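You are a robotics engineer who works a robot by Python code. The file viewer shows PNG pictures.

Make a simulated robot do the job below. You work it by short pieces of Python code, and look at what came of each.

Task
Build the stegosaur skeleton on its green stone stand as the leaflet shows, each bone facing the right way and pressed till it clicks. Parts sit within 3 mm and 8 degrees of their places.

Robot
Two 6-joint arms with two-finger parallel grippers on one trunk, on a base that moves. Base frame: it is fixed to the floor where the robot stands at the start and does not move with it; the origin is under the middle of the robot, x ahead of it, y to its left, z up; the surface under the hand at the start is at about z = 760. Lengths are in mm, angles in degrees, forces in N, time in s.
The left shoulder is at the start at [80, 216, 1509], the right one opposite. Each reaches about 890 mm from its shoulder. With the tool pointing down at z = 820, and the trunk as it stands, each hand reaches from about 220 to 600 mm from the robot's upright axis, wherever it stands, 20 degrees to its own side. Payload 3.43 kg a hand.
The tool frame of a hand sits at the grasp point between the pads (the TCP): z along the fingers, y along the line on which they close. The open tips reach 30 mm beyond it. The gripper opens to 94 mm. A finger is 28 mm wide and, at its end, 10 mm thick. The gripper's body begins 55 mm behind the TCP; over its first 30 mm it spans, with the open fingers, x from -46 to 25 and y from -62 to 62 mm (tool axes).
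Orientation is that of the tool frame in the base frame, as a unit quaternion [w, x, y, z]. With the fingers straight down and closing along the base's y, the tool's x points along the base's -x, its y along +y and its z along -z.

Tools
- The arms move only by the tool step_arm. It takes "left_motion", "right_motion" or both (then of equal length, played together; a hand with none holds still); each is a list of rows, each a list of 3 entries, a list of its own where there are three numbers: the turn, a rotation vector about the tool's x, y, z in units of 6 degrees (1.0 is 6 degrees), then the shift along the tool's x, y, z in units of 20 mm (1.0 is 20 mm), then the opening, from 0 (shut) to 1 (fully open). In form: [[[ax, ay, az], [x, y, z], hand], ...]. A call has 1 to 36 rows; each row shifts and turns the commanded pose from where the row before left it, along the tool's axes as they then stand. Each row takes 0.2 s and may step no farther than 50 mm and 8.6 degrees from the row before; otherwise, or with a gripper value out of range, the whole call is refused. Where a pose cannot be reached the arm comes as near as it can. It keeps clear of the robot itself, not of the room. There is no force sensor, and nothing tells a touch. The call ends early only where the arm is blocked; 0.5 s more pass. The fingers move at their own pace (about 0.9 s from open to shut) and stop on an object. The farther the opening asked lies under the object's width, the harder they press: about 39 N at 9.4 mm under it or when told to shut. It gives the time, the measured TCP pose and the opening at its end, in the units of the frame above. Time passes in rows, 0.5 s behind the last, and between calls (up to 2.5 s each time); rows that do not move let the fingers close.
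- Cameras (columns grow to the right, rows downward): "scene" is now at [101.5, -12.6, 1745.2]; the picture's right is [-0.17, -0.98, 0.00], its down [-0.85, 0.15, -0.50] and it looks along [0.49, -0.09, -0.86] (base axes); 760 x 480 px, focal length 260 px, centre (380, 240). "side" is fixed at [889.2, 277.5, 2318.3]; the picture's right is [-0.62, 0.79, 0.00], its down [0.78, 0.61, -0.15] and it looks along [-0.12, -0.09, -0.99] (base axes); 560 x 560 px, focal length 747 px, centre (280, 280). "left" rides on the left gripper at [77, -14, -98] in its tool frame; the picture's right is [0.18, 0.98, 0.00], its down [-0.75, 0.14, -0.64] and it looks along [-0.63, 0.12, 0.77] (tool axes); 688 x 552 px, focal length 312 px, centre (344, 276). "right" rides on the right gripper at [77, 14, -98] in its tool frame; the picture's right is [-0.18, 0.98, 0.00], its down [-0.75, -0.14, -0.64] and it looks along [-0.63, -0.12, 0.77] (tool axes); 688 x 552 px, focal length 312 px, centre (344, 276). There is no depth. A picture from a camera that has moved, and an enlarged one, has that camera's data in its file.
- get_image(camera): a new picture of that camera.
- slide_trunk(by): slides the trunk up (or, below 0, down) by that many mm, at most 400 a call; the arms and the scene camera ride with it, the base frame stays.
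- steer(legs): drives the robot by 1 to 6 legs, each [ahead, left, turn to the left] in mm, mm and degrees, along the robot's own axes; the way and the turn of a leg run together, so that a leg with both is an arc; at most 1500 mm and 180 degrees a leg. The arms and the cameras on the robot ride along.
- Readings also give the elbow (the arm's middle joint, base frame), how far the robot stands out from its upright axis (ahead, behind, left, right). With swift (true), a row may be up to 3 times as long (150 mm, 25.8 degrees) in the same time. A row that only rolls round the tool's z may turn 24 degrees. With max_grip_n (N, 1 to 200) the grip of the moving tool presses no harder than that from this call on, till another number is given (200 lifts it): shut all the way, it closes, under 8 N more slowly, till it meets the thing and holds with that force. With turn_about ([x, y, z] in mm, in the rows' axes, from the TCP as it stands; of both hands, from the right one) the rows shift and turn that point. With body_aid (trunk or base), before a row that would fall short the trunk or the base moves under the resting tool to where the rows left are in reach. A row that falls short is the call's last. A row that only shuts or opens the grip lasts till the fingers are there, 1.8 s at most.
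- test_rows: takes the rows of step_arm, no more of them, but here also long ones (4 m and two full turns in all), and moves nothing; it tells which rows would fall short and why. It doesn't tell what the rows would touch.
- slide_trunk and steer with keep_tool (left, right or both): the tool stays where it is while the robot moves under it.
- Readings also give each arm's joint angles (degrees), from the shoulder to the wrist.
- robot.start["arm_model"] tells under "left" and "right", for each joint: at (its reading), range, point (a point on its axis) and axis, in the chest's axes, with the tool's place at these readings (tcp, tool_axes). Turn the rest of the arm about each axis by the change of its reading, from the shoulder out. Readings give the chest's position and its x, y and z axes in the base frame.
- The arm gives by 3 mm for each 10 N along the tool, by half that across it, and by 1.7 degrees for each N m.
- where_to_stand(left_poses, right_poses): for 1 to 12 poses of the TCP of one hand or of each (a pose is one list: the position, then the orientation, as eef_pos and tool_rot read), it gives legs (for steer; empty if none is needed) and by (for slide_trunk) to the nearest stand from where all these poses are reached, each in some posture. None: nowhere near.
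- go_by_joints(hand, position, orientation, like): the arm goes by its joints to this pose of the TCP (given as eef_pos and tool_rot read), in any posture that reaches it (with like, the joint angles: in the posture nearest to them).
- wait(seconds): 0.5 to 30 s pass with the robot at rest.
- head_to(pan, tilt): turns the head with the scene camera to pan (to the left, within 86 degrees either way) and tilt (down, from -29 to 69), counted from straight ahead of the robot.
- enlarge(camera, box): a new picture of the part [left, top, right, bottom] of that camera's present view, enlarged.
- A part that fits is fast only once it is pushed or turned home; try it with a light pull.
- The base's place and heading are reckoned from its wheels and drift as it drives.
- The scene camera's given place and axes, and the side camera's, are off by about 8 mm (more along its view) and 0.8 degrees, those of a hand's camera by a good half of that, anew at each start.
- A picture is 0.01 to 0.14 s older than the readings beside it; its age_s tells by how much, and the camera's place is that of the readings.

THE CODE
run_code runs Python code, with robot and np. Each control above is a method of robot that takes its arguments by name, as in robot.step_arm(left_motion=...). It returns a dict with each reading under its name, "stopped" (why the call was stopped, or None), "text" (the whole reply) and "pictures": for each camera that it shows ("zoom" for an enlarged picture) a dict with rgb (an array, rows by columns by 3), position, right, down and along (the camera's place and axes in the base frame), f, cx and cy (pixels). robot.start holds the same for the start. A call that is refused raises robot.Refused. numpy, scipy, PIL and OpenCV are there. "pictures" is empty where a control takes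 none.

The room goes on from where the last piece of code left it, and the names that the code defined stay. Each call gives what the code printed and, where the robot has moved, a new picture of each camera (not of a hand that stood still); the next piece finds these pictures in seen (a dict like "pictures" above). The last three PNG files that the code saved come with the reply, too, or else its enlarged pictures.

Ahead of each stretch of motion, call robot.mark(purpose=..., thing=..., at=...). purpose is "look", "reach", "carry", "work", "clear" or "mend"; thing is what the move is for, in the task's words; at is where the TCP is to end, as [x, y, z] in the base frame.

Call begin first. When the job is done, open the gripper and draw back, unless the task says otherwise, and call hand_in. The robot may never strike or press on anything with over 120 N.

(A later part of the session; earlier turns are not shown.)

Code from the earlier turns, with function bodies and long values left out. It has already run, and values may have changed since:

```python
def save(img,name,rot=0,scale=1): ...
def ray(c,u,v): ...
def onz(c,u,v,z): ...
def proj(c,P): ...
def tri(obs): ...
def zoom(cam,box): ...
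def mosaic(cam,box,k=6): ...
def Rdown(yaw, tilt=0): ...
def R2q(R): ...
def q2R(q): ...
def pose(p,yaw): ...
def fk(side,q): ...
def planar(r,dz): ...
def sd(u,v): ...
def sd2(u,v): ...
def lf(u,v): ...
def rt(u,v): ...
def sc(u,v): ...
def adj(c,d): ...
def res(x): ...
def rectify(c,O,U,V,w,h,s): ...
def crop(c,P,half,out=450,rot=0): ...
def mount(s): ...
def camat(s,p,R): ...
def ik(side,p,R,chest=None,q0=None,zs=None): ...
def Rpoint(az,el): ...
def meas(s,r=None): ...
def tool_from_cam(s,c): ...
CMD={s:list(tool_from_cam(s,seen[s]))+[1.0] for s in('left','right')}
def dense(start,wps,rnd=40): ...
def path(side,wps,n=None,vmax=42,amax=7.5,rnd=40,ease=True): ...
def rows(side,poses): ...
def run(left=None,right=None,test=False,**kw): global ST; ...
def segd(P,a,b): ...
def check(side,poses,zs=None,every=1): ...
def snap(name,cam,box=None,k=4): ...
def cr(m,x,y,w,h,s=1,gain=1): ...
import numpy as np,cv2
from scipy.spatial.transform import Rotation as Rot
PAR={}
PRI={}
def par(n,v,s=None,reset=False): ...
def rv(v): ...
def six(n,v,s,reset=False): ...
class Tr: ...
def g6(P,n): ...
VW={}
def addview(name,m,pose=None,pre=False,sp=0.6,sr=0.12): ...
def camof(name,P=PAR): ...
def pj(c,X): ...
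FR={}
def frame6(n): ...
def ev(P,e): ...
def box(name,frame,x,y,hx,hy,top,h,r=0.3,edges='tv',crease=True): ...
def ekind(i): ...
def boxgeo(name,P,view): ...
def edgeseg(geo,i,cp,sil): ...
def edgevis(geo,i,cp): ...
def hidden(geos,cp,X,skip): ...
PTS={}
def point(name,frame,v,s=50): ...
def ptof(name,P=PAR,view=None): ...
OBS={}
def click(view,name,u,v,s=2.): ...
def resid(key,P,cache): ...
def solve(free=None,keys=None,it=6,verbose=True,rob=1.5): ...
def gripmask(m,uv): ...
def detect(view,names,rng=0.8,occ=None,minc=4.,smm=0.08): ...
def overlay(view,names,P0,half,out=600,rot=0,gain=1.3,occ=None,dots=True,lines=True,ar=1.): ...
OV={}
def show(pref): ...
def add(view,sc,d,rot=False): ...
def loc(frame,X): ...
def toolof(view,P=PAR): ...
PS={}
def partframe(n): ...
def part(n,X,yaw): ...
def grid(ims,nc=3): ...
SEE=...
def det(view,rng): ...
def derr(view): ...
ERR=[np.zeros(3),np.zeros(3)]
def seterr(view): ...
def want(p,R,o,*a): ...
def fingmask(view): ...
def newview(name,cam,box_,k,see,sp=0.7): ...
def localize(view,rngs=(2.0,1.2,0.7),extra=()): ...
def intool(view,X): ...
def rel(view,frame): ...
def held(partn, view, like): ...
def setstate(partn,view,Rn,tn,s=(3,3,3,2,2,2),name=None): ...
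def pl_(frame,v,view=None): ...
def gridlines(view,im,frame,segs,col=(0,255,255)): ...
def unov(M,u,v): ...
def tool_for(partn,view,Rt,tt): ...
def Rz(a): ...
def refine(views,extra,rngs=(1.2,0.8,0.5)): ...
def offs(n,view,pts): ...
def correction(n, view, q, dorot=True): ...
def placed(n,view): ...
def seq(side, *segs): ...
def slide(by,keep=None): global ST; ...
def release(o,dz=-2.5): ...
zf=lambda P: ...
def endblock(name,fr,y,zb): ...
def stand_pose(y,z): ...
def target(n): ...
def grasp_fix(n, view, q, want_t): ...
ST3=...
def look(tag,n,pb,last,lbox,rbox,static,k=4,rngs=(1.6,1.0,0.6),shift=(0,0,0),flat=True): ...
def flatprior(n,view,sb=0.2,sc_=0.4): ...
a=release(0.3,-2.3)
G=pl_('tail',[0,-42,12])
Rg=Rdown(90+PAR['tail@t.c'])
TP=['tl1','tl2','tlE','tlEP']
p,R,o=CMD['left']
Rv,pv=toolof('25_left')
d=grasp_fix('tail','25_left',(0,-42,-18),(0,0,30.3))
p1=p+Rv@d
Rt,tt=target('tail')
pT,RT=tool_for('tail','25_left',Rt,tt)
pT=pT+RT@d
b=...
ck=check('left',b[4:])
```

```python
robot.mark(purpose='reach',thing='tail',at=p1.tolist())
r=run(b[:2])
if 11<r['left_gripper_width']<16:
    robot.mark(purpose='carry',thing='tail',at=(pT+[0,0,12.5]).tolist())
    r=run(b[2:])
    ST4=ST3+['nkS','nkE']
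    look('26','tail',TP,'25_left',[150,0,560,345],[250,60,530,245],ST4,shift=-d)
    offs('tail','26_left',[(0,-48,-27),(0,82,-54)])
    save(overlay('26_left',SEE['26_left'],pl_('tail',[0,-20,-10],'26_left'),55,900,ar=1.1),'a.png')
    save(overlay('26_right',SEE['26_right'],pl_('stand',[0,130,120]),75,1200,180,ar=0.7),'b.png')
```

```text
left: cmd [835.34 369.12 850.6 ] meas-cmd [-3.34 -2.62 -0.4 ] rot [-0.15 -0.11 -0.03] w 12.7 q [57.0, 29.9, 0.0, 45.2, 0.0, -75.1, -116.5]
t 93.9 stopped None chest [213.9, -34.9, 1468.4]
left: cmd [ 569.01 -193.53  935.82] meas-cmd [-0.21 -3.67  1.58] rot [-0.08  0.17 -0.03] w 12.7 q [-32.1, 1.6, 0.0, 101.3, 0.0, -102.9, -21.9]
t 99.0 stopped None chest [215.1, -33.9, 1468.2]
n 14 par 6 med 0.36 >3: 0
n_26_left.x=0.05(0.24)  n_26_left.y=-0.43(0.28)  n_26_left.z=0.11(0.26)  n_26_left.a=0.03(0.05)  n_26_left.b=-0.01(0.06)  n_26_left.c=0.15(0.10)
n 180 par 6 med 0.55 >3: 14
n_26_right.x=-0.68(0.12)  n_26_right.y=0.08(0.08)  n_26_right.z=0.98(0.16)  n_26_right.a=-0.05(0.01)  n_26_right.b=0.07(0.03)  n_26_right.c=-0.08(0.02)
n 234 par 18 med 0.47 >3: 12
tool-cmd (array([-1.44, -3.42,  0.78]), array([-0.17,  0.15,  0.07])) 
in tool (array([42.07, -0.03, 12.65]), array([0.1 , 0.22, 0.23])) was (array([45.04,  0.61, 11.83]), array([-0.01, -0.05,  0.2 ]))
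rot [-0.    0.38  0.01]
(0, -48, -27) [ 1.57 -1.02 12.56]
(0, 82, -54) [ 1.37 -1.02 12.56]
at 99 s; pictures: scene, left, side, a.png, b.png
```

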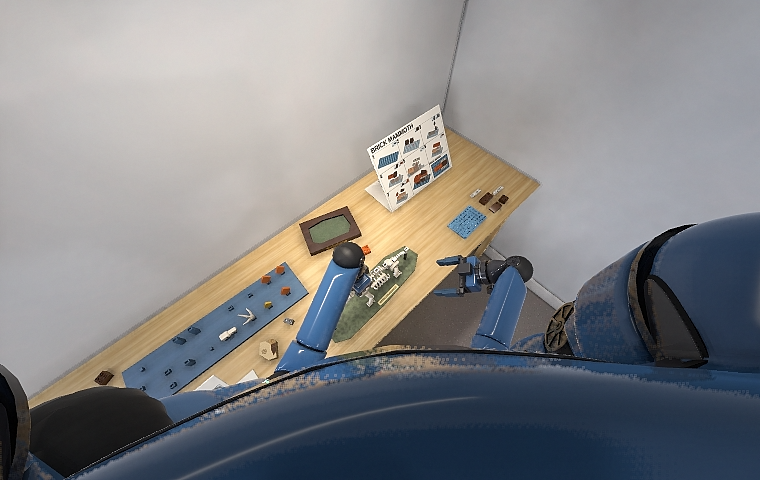

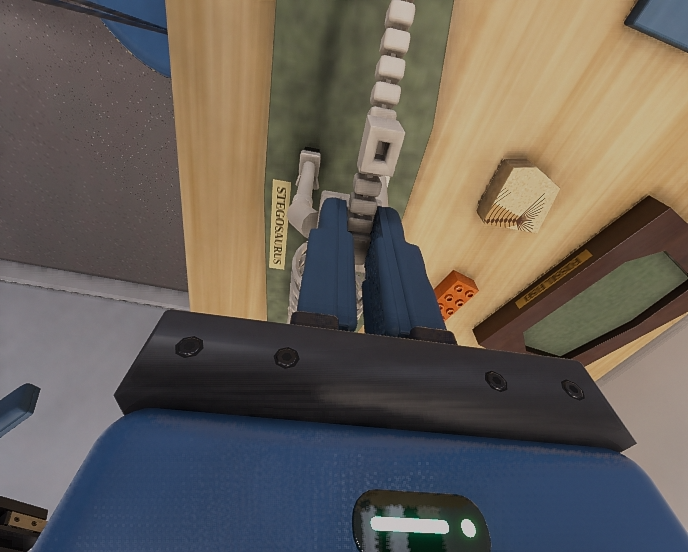

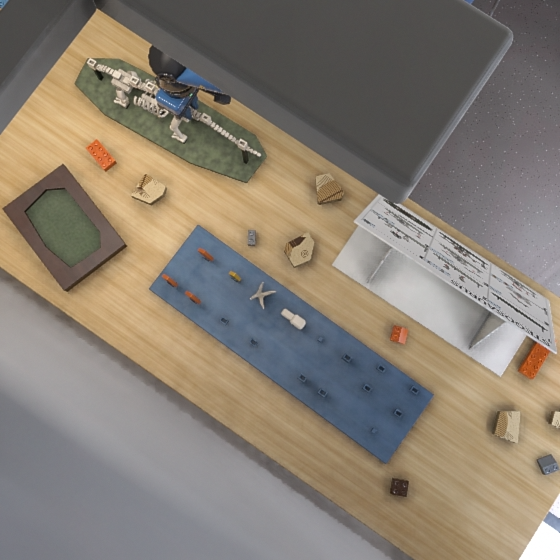

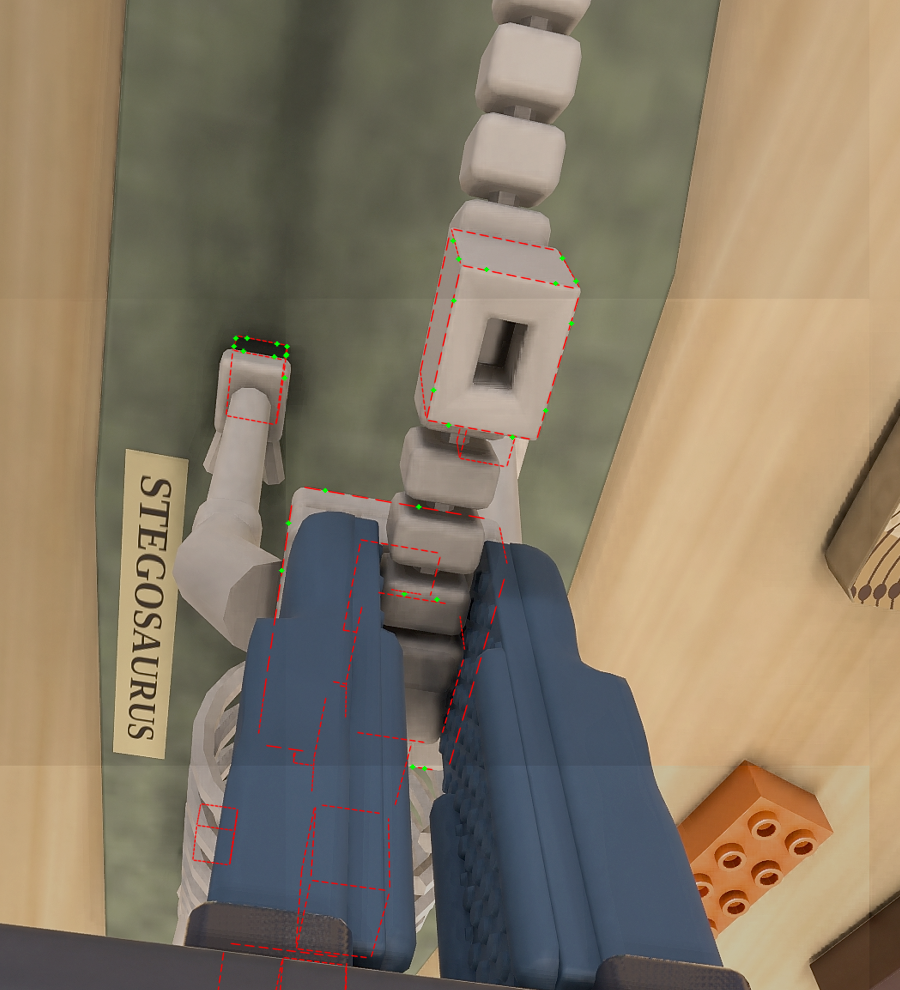

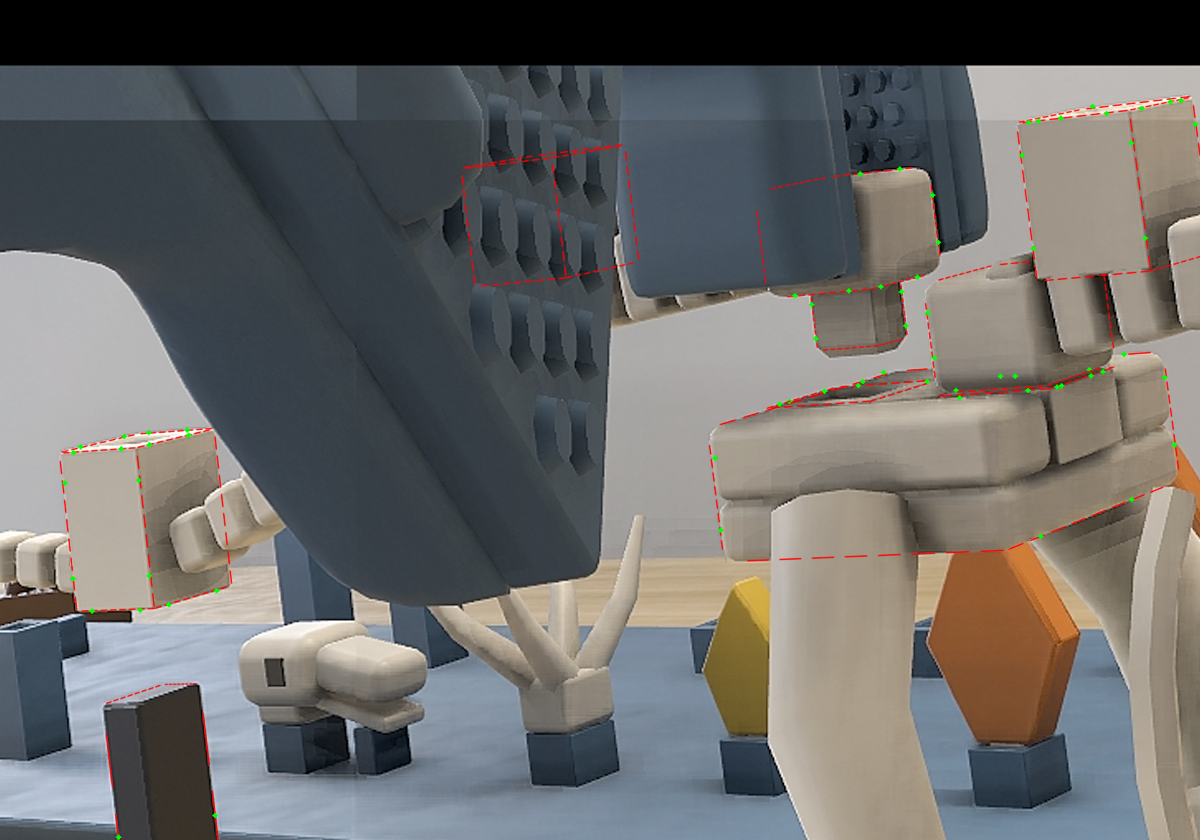

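```python
ph,Rh=correction('tail','26_left',(0,-48,-27));print(ph,CMD['left'][0])
ps=[(ph+[0,0,z],Rh,0.) for z in(10.5,7.5,4.5,1.5,-1.5,-4.5,-7.5,-8.5,-8.5,-4,0,2.6)]
robot.mark(purpose='work',thing='tail (press home, light pull)',at=ph.tolist())
r=run(ps)
look('27','tail',TP[:3],'26_left',[150,0,560,345],[250,60,530,245],ST4)
offs('tail','27_left',[(0,-48,-27),(0,82,-54)])
save(overlay('27_right',[],pl_('stand',[0,130,115]),75,1200,180,ar=0.6),'b.png')
```

```text
[ 567.04 -192.79  923.26] [ 569.01 -193.53  935.82]
left: cmd [ 567.04 -192.79  925.86] meas-cmd [-0.54 -3.31 -0.76] rot [ 0.08 -0.25  0.15] w 12.7 q [-32.8, 0.8, 0.0, 100.0, -0.7, -100.6, -21.3]
t 101.6 stopped None chest [214.5, -36.1, 1468.1]
n 14 par 6 med 0.73 >3: 0
n_27_left.x=-0.93(0.24)  n_27_left.y=-1.13(0.37)  n_27_left.z=0.47(0.40)  n_27_left.a=0.16(0.07)  n_27_left.b=-0.28(0.06)  n_27_left.c=-0.12(0.10)
n 178 par 6 med 0.63 >3: 16
n_27_right.x=-0.46(0.12)  n_27_right.y=0.05(0.08)  n_27_right.z=1.41(0.16)  n_27_right.a=-0.07(0.01)  n_27_right.b=0.18(0.03)  n_27_right.c=-0.09(0.02)
n 220 par 18 med 0.59 >3: 12
tool-cmd (array([-1.17, -3.97, -2.3 ]), array([ 0.19, -0.65,  0.13])) 
in tool (array([42.26, -0.1 , 11.97]), array([-0.06,  0.43,  0.94])) was (array([42.07, -0.03, 12.65]), array([0.1 , 0.22, 0.23]))
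rot [ 0.08 -0.63  0.76]
(0, -48, -27) [ 1.19 -0.29  0.31]
(0, 82, -54) [-0.23 -0.26  0.49]
at 102 s; pictures: scene, left, side, b.png
```

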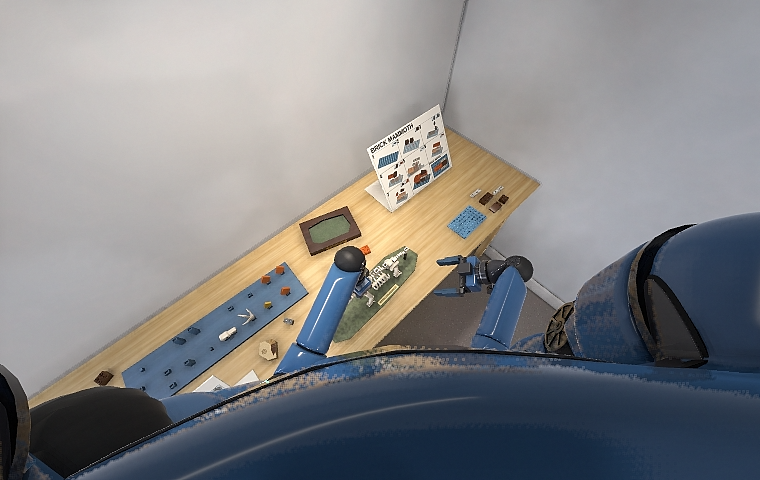

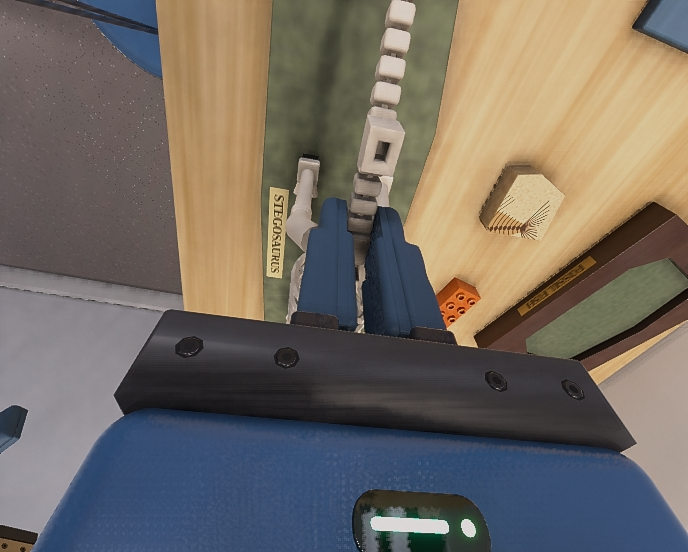

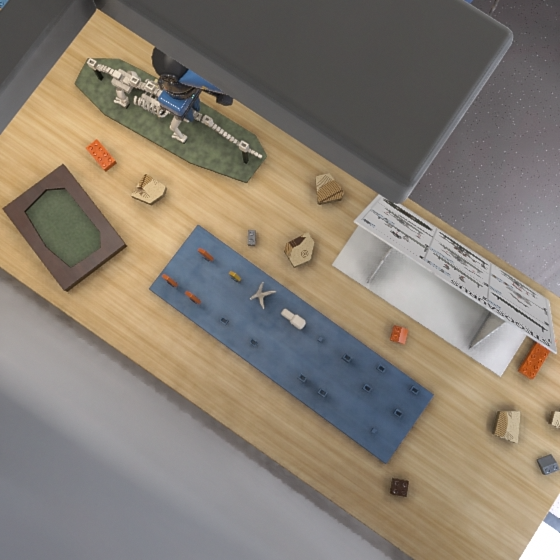

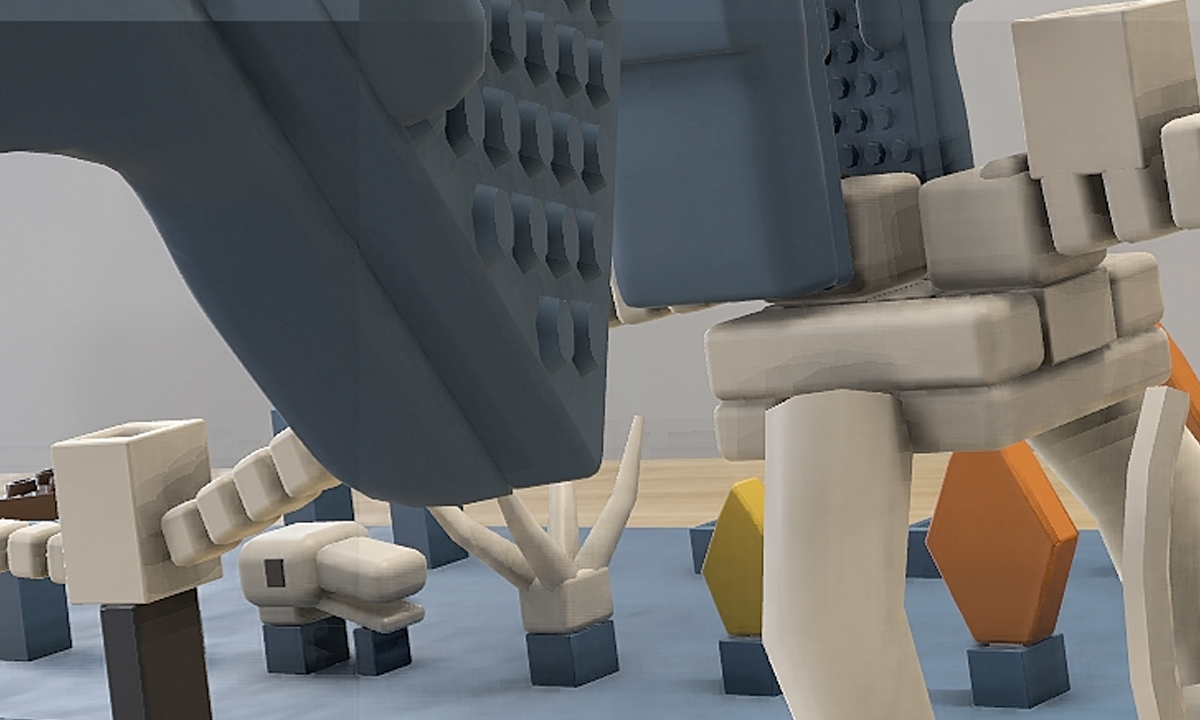

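```python
placed('tail','27_left')
ty=PAR['tray.c']
def traypart(n,x,y):
    part(n,pl_('tray',[x,y,12.]),ty);FR[n+'0']=frame6(n+'@t')
    PRI[n+'@t.z']=(PAR[n+'@t.z'],0.2);PRI[n+'@t.a']=(0,0.2);PRI[n+'@t.b']=(0,0.2);PRI[n+'@t.c']=(ty+0.05,0.2)
    box(n+'H',n+'0',0,0,'so.hx','so.hy',-1.2,'st.sh',edges='vb')
    box(n+'P',n,0,0,'pg.hx','pg.hy',0.2,'pg.h',r=0.4,edges='v',crease=False)
traypart('skull',-40.4,-11);traypart('spk',-40.4,-103);traypart('yel',-40.4,-170);traypart('oA',-40.4,-245);traypart('oB',46.5,-211);traypart('oC',46.5,-271)
for n,v in {'sk.hx':10,'sk.hy':14,'sk.y':-2,'sk.top':22,'sk.h':18,'sk.r':4.5,'sn.hx':7,'sn.hy':13,'sn.y':-26,'sn.top':19,'sn.h':10,'sn.r':3,'sp.hx':7,'sp.hy':8.5,'sp.top':12,'sp.r':1.5}.items(): par(n,v,3,True)
box('skC','skull',0,'sk.y','sk.hx','sk.hy','sk.top','sk.h',r='sk.r',edges='tvb',crease=False)
box('skN','skull',0,'sn.y','sn.hx','sn.hy','sn.top','sn.h',r='sn.r',edges='tvb',crease=False)
box('spB','spk',0,0,'sp.hx','sp.hy','sp.top','sp.top',r='sp.r',edges='tvb',crease=False)
SK=['skC','skN','skullH'];SP=['spB','spkH'];PH=['yelH','oAH','oBH','oCH']
save(grid([overlay(v,SK,pl_('skull',[0,-10,8]),35,420,rot,dots=False) for v,rot in(('0_side_tray',0),('0_left',180),('2_left',0),('17_left',0),('0_scene',0),('26_right',180))]),'a.png')
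save(grid([overlay(v,SP,pl_('spk',[0,8,18]),40,420,rot,dots=False) for v,rot in(('0_side_tray',0),('0_right',180),('2_left',0),('14_left',0),('0_scene',0),('26_right',180))]),'b.png')
save(grid([overlay(v,PH,pl_(n,[0,0,18]),40,320,rot,dots=False) for v,rot in(('0_scene',0),('2_right',180),('2_left',0)) for n in('yel','oA','oB','oC')],4),'c.png')
```

```text
at 102 s; pictures: a.png, b.png, c.png
```

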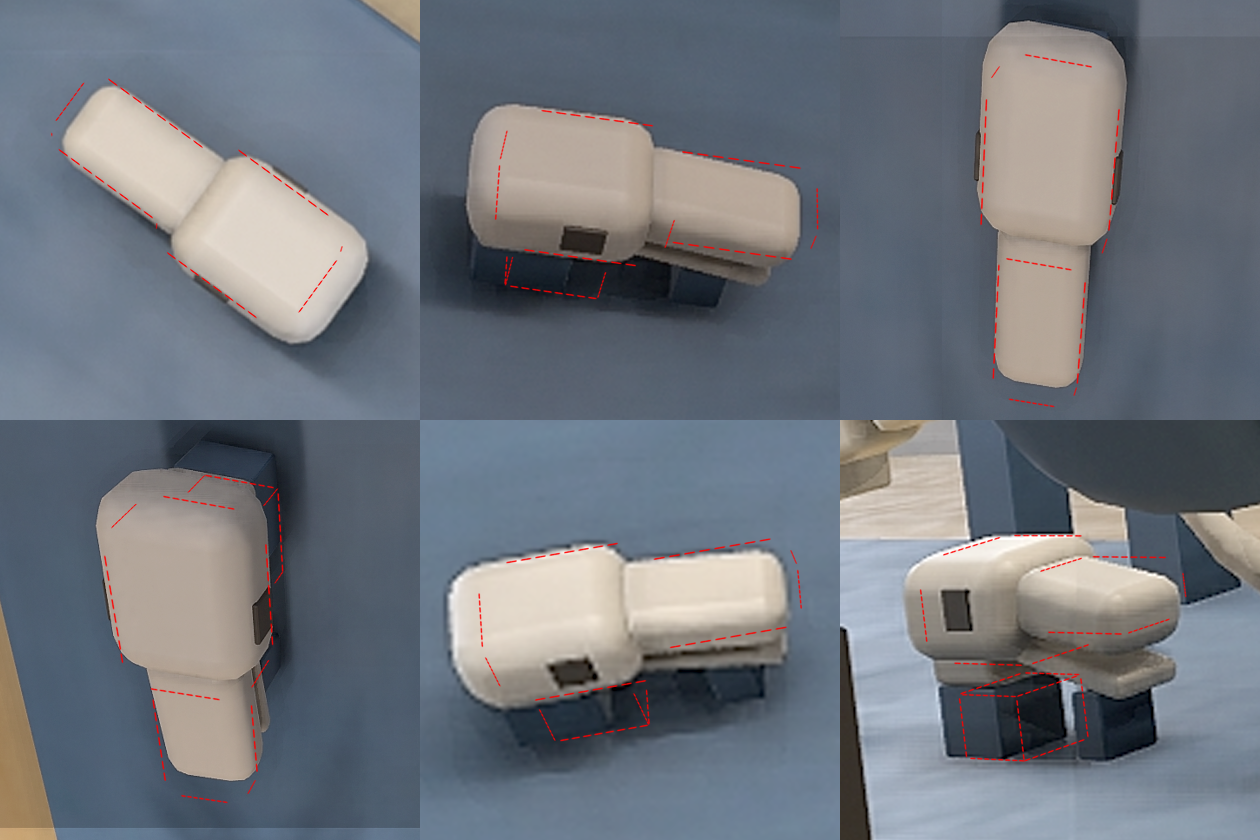

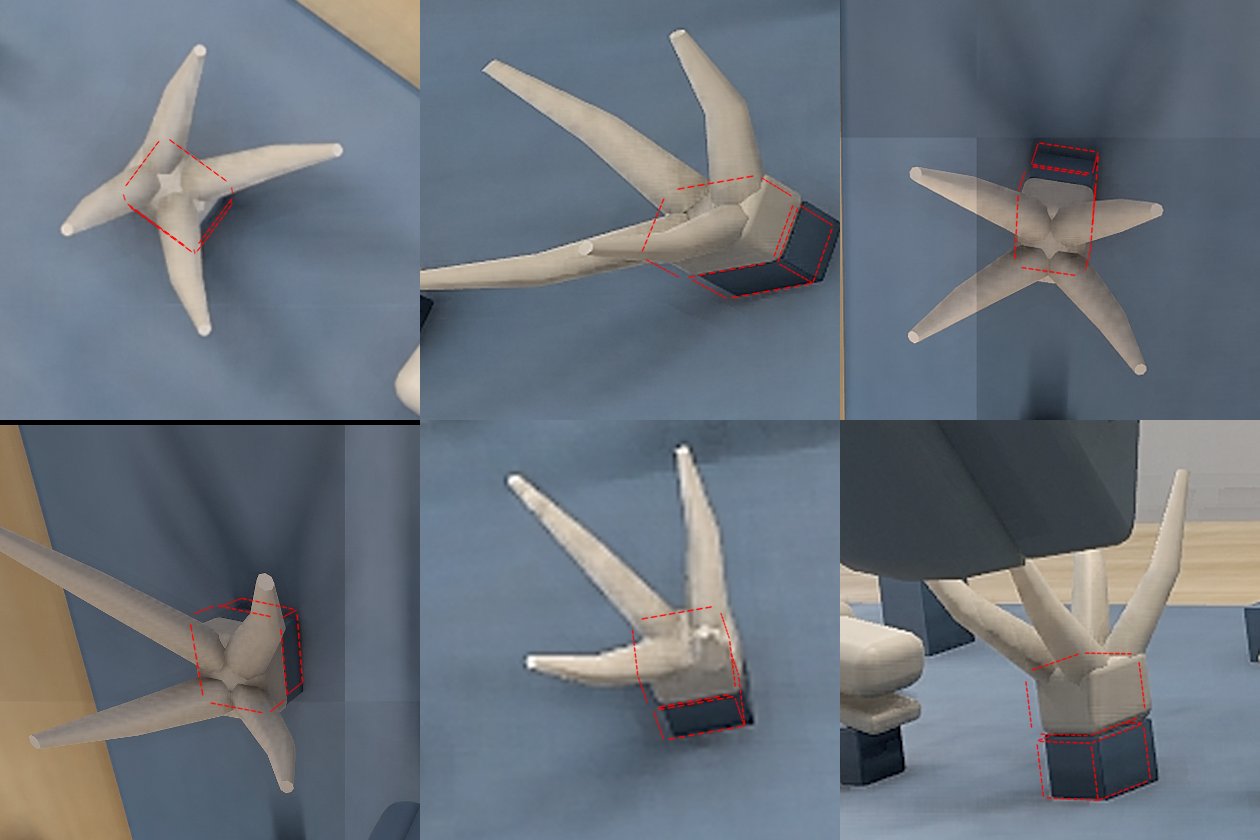

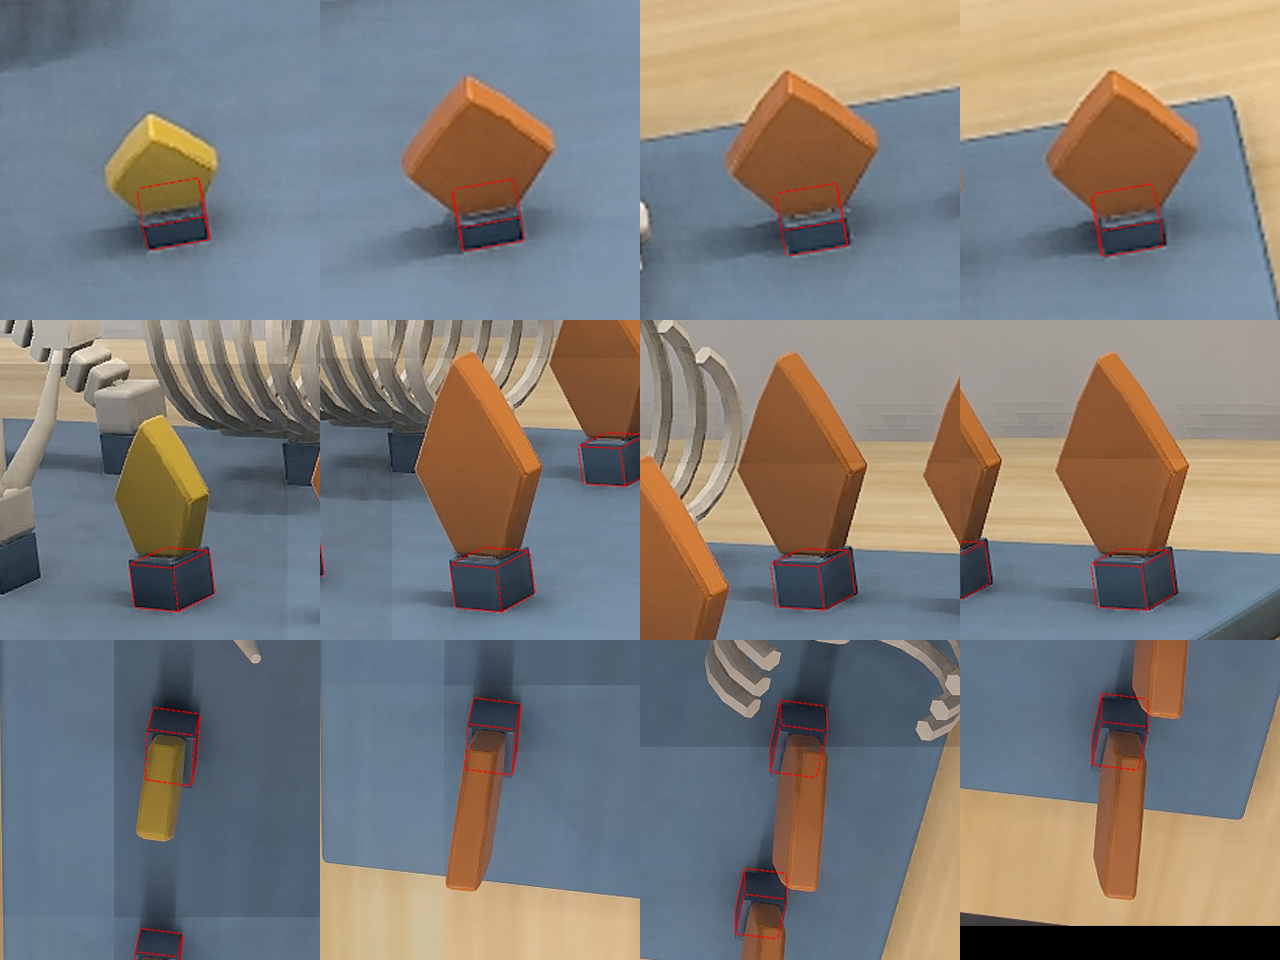

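```python
spc={'0_side_tray':(0,dict(FN=(200,50),RN=(338,149),FF=(67,229),RF=(205,329))),'0_right':(180,dict(FF=(259,33),RF=(68,66),FN=(166,247))),'2_left':(0,dict(RN=(75,173),RF=(318,210),FN=(73,337),FF=(301,369))),'14_left':(0,dict(RF=(264,161),FN=(37,321),FF=(287,367))),'0_scene':(0,dict(FF=(262,29),RF=(94,60),RN=(110,243))),'26_right':(180,dict(FF=(342,50)))}
par('sp.fx',21,3);par('sp.fy',-7,5);par('sp.fz',45,5);par('sp.rx',21,3);par('sp.ry',25,5);par('sp.rz',45,5)
PTS.update(spFN=('spk',('-sp.fx','sp.fy','sp.fz')),spFF=('spk',('sp.fx','sp.fy','sp.fz')),spRN=('spk',('-sp.rx','sp.ry','sp.rz')),spRF=('spk',('sp.rx','sp.ry','sp.rz')))
for v,(rot,dd) in spc.items():
    overlay(v,[],pl_('spk',[0,8,18]),40,420,rot)
    for k,uv in dd.items(): click(v,'sp'+k,*unov(OV[v],*uv),1.5/np.hypot(*OV[v][0,:2])+0.4)
traypart('skull',-40.4,-5);traypart('spk',-40.4,-105)
for n,v in {'sk.hx':11,'sk.hy':15,'sk.y':-3.5,'sk.top':22.5,'sk.h':19,'sk.r':5,'sp.hy':8}.items(): par(n,v,2,True)
SK=['skC','skullH']
for v in('0_side_tray','0_left','2_left','17_left','0_scene','26_right','2_right','2_scene'): SEE[v]=SEE[v]+SK
for v in('0_right','2_left','14_left','0_scene','26_right','2_right','2_scene'): SEE[v]=SEE[v]+SP
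for v in('0_scene','2_right','2_left','2_scene'): SEE[v]=SEE[v]+PH
def det2(view,ns,rng): detect(view,ns,rng=rng,occ=[n for n in SEE[view] if n!='trayB'])
for rng in(1.5,0.9,0.6):
    for v in SEE:
        ns=[n for n in SEE[v] if n in SK+SP+PH]
        if ns: det2(v,ns,rng)
    solve(free=lambda n:n.split('@')[0] in('skull','spk','yel','oA','oB','oC') or n[:3] in('sk.','sp.'),keys=[k for k in OBS if k[1] in SK+SP+PH or k[1][:2]=='sp'],it=3)
show(['sk.','sp.']);print({n:loc('tray',g6(PAR,n+'@t')[:3]) for n in('skull','spk','yel','oA','oB','oC')})
save(grid([overlay(v,SK,pl_('skull',[0,-10,8]),35,350,rot) for v,rot in(('0_left',180),('2_left',0),('17_left',0),('26_right',180))]+[overlay(v,SP+['spFN','spFF','spRN','spRF'],pl_('spk',[0,8,18]),40,350,rot) for v,rot in(('0_right',180),('2_left',0),('14_left',0),('26_right',180))],4),'a.png')
```

```text
n 328 par 52 med 0.42 >3: 11
n 332 par 52 med 0.4 >3: 10
n 334 par 52 med 0.38 >3: 7
sk.hx=10.98(0.06)  sk.hy=14.84(0.05)  sk.y=-3.81(0.09)  sk.top=22.11(0.11)  sk.h=17.56(0.16)  sk.r=5.75(0.23)  sp.hx=7.28(0.12)  sp.hy=8.62(0.11)  sp.top=11.51(0.16)  sp.r=2.76(0.37)  sp.fx=21.04(0.13)  sp.fy=-7.09(0.18)  sp.fz=42.90(0.21)  sp.rx=21.02(0.14)  sp.ry=25.02(0.18)  sp.rz=43.12(0.30)
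{'skull': array([-40.47,  -4.99,  12.01]), 'spk': array([ -40.39, -104.97,   12.07]), 'yel': array([ -40.41, -169.98,   12.09]), 'oA': array([ -40.41, -244.97,   12.06]), 'oB': array([  46.53, -211.98,   12.06]), 'oC': array([  46.46, -272.05,   12.05])}
at 102 s; pictures: a.png
```

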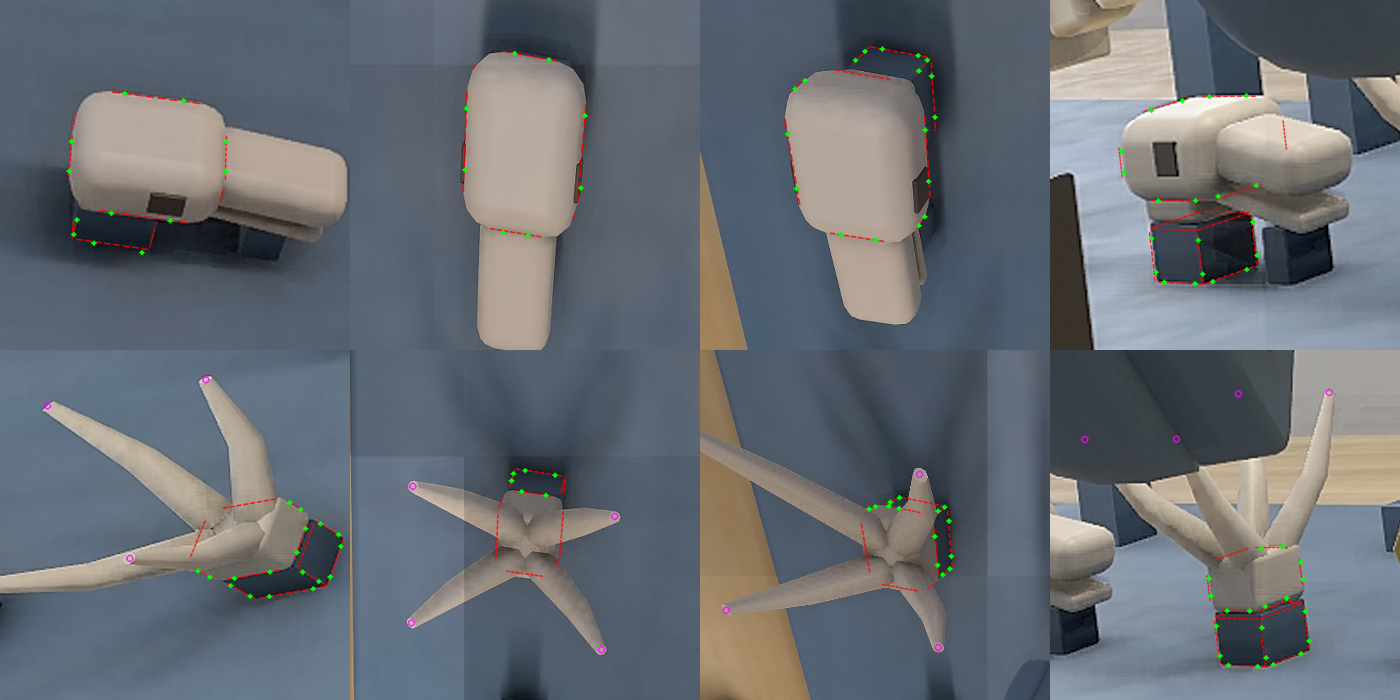

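```python
a=release(0.32,-2.5)
p,R,o=a[0]
ERR[:]=(np.array([-2.5,-3.0,0.0]),np.array([0.0,-0.1,0.1]))
G=pl_('spk',[0,5.4,44]);Rg=Rdown(180+PAR['tray.c'])
b=seq('left',a,('path',[(p+[0,0,42],R,0.35,16),want(G+[0,0,80],Rg,0.48,30),want(G,Rg,0.48)]))
ck=check('left',b);print(len(b));print(ck[::2]);print(ck[-1])
```

```text
18
[[ 567.04 -192.79  923.36  -32.03    0.49  100.15 -100.54  -22.14    0.    160.97]
 [ 570.74 -186.23  962.68  -30.99    0.72  107.01 -107.62  -23.24    0.    160.54]
 [ 597.41 -138.88  956.12  -22.77   -3.06  109.94 -106.79  -17.92    0.    155.57]
 [ 629.93  -81.17  946.22  -11.41   -6.07  111.23 -105.09  -14.78    0.    142.87]
 [ 662.46  -23.45  936.32    0.76   -6.92  110.29 -103.31  -12.47    0.    121.99]
 [ 694.98   34.27  926.43   12.73   -5.53  107.13 -101.58   -9.94    0.     99.41]
 [ 727.5    91.99  916.53   23.56   -2.08  101.76  -99.71   -6.29    0.     72.6 ]
 [ 750.91  133.54  906.08   30.37    1.49   95.92  -97.5     0.22    0.     51.17]
 [ 757.42  145.1   841.6    32.1     3.6    81.83  -85.52   -1.51    0.     35.91]]
[757.42 145.1  827.42  32.1    4.13  78.6  -82.81  -1.51   0.    33.92]
at 102 s; pictures: none, as the robot has not moved
```

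```python
robot.mark(purpose='clear',thing='tail',at=a[0][0].tolist())
r=run(b[:1])
robot.mark(purpose='reach',thing='tail spikes',at=G.tolist())
r=run(b[1:])
SPT=['spFN','spFF','spRN','spRF']
newview('28_left','left',[100,40,600,345],4,['spB','spkH','skC','skullH','yelH','hoR','trayB'])
localize('28_left')
print(derr('28_left'),rel('28_left','spk'))
save(overlay('28_left',SEE['28_left']+SPT,pl_('spk',[0,8,20]),85,1100,ar=0.7),'a.png')
# the skeleton, free of the hand
ALL=ST4+['tl1','tl2','tlE']
newview('28_right','right',[160,40,530,245],6,ALL);localize('28_right')
newview('28_scene','scene',[315,240,425,345],6,ALL);localize('28_scene')
newview('28_side','side',[70,45,275,185],6,ALL);VW['28_side']['pre']=True
refine(['28_right','28_scene','28_side'],['tail@s','neck@s'],(1.0,0.6))
for n in('tail','neck','back'):
    Rt,tt=target(n);Rf,t=FR[n](PAR,None);print(n,Rt.T@(t-tt),np.degrees(Rot.from_matrix(Rt.T@Rf).as_rotvec()))
save(overlay('28_side',ALL,pl_('stand',[0,40,100]),210,1200,-33,ar=0.4,dots=False),'b.png')
save(overlay('28_right',ALL,pl_('stand',[0,0,80]),200,1400,180,ar=0.55,dots=False),'c.png')
```

```text
left: cmd [ 567.04 -192.79  923.36] meas-cmd [-2.24 -3.91  1.44] rot [-0.34 -0.04  0.15] w 29.8 q [-32.6, 0.9, 0.0, 99.8, -0.3, -100.3, -21.4]
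t 102.4 stopped None chest [214.6, -34.3, 1469.4]
left: cmd [757.42 145.1  827.42] meas-cmd [-2.62 -4.1   0.18] rot [0.11 0.02 0.14] w 45.0 q [31.3, 3.5, 0.0, 79.3, -0.1, -83.1, -0.6]
t 106.2 stopped None chest [214.9, -33.9, 1469.4]
n 40 par 6 med 0.53 >3: 3
n_28_left.x=-0.89(0.23)  n_28_left.y=-0.01(0.20)  n_28_left.z=1.04(0.16)  n_28_left.a=0.06(0.06)  n_28_left.b=0.05(0.09)  n_28_left.c=0.12(0.03)
(array([-3.75, -3.82, -0.11]), array([0.1 , 0.09, 0.21])) (array([-1.45, -4.78, 43.87]), array([ -0.3 ,  -0.02, -89.97]))
n 222 par 6 med 0.67 >3: 16
n_28_right.x=-0.58(0.10)  n_28_right.y=-0.02(0.07)  n_28_right.z=1.07(0.14)  n_28_right.a=-0.03(0.01)  n_28_right.b=0.11(0.03)  n_28_right.c=-0.08(0.01)
n 158 par 6 med 0.58 >3: 8
n_28_scene.x=0.38(0.53)  n_28_scene.y=-1.45(0.43)  n_28_scene.z=-0.46(0.35)  n_28_scene.a=0.03(0.03)  n_28_scene.b=0.04(0.04)  n_28_scene.c=0.06(0.02)
n 554 par 24 med 0.65 >3: 33
tail [-0.03  0.52  0.02] [ 0.08 -0.67  0.28]
neck [ 0.12 -0.02  0.34] [-0.14  0.02  0.  ]
back [ 0.09 -0.05  0.23] [0.01 0.   0.08]
at 106 s; pictures: scene, left, side, a.png, b.png, c.png
```

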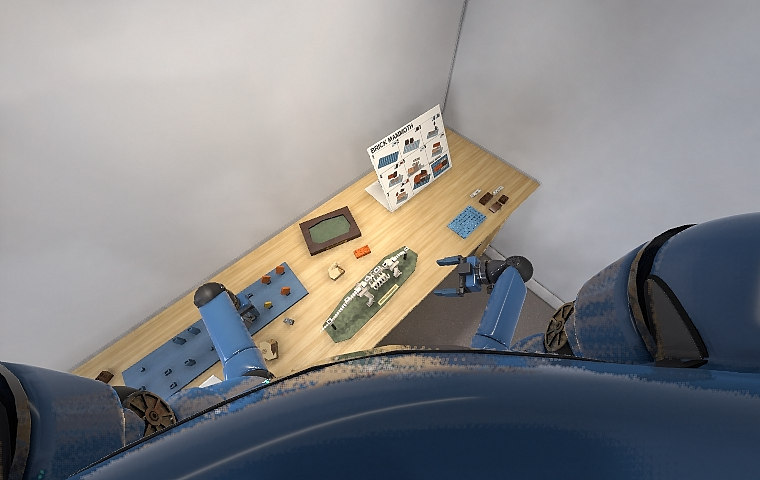

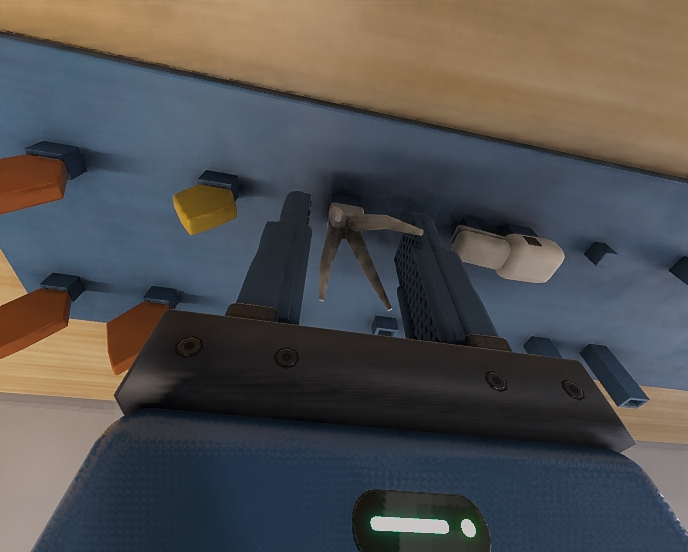

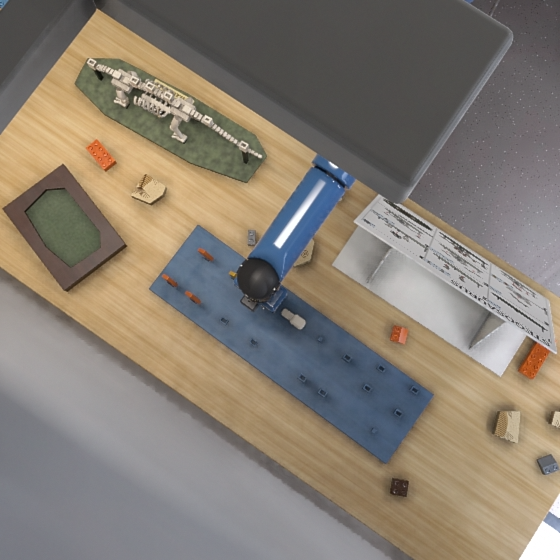

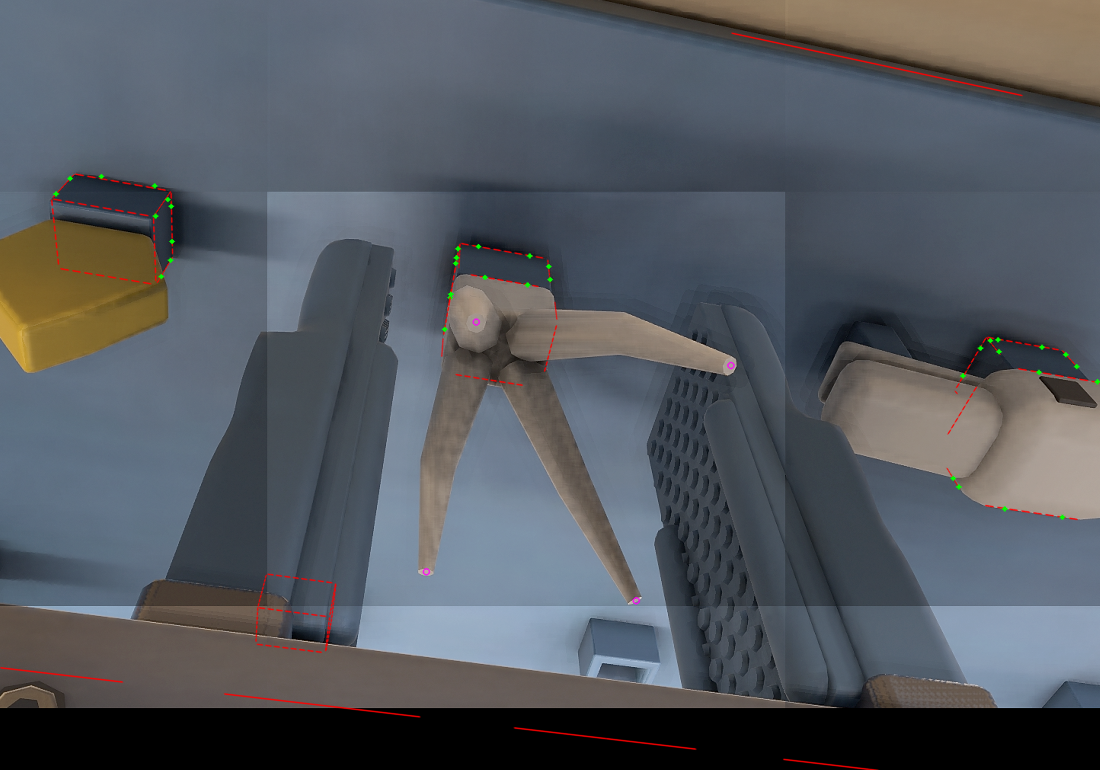

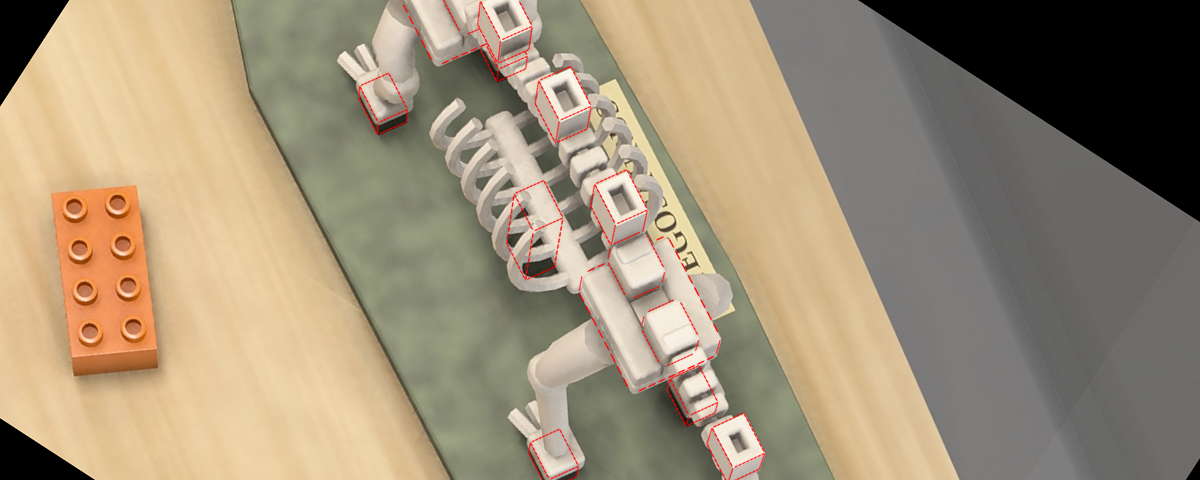

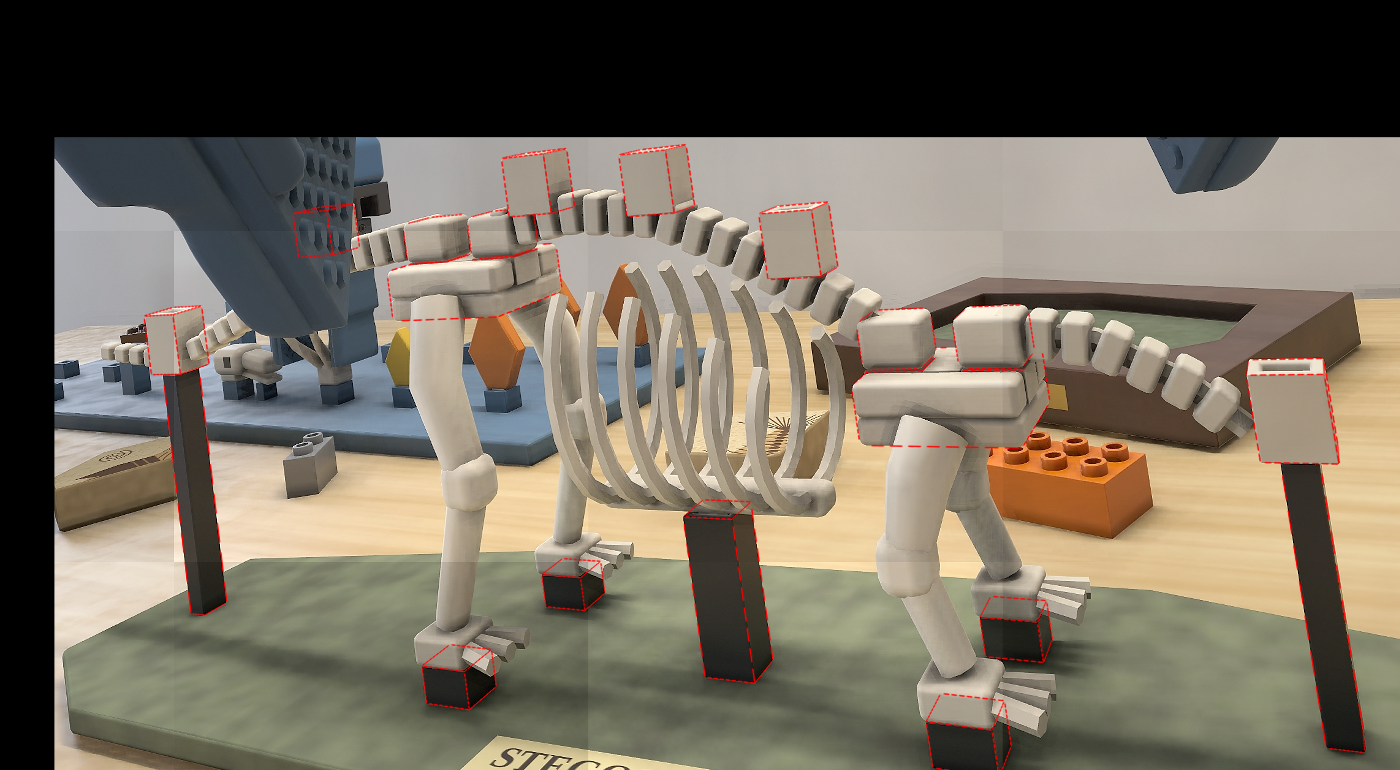

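```python
for k,uv in dict(FN=(477,323),RN=(729,365),FF=(426,571),RF=(636,601)).items(): click('28_left','sp'+k,*unov(OV['28_left'],*uv),2.)
p,R,o=CMD['left'];Rv,pv=toolof('28_left');d=grasp_fix('spk','28_left',(0,5.4,14),(0,0,30.));print(d)
p1=p+Rv@d
robot.mark(purpose='reach',thing='tail spikes',at=p1.tolist())
r=run([(p1,R,0.42),(p1,R,0.)])
newview('29_left','left',[100,40,600,345],4,['spkH','skC','skullH','yelH','trayB'])
localize('29_left')
print(derr('29_left'),rel('29_left','spk'))
save(overlay('29_left',SEE['29_left']+SPT+['spB'],pl_('spk',[0,8,20]),50,1100,ar=0.8),'a.png')
```

```text
[-1.4   0.66 -0.11]
left: cmd [758.78 145.83 827.53] meas-cmd [-2.38 -4.23 -0.53] rot [0.11 0.02 0.14] w 28.0 q [31.4, 3.8, 0.0, 79.0, -0.1, -83.0, -0.7]
t 107.1 stopped None chest [214.8, -33.8, 1469.4]
n 32 par 6 med 0.56 >3: 1
n_29_left.x=-0.05(0.24)  n_29_left.y=-0.09(0.24)  n_29_left.z=-0.18(0.17)  n_29_left.a=-0.00(0.07)  n_29_left.b=0.05(0.09)  n_29_left.c=0.08(0.03)
(array([-3.23, -3.99, -0.19]), array([0.12, 0.06, 0.22])) (array([ 0.48, -5.26, 43.9 ]), array([ -0.29,   0.02, -89.98]))
at 107 s; pictures: scene, left, side, a.png
```

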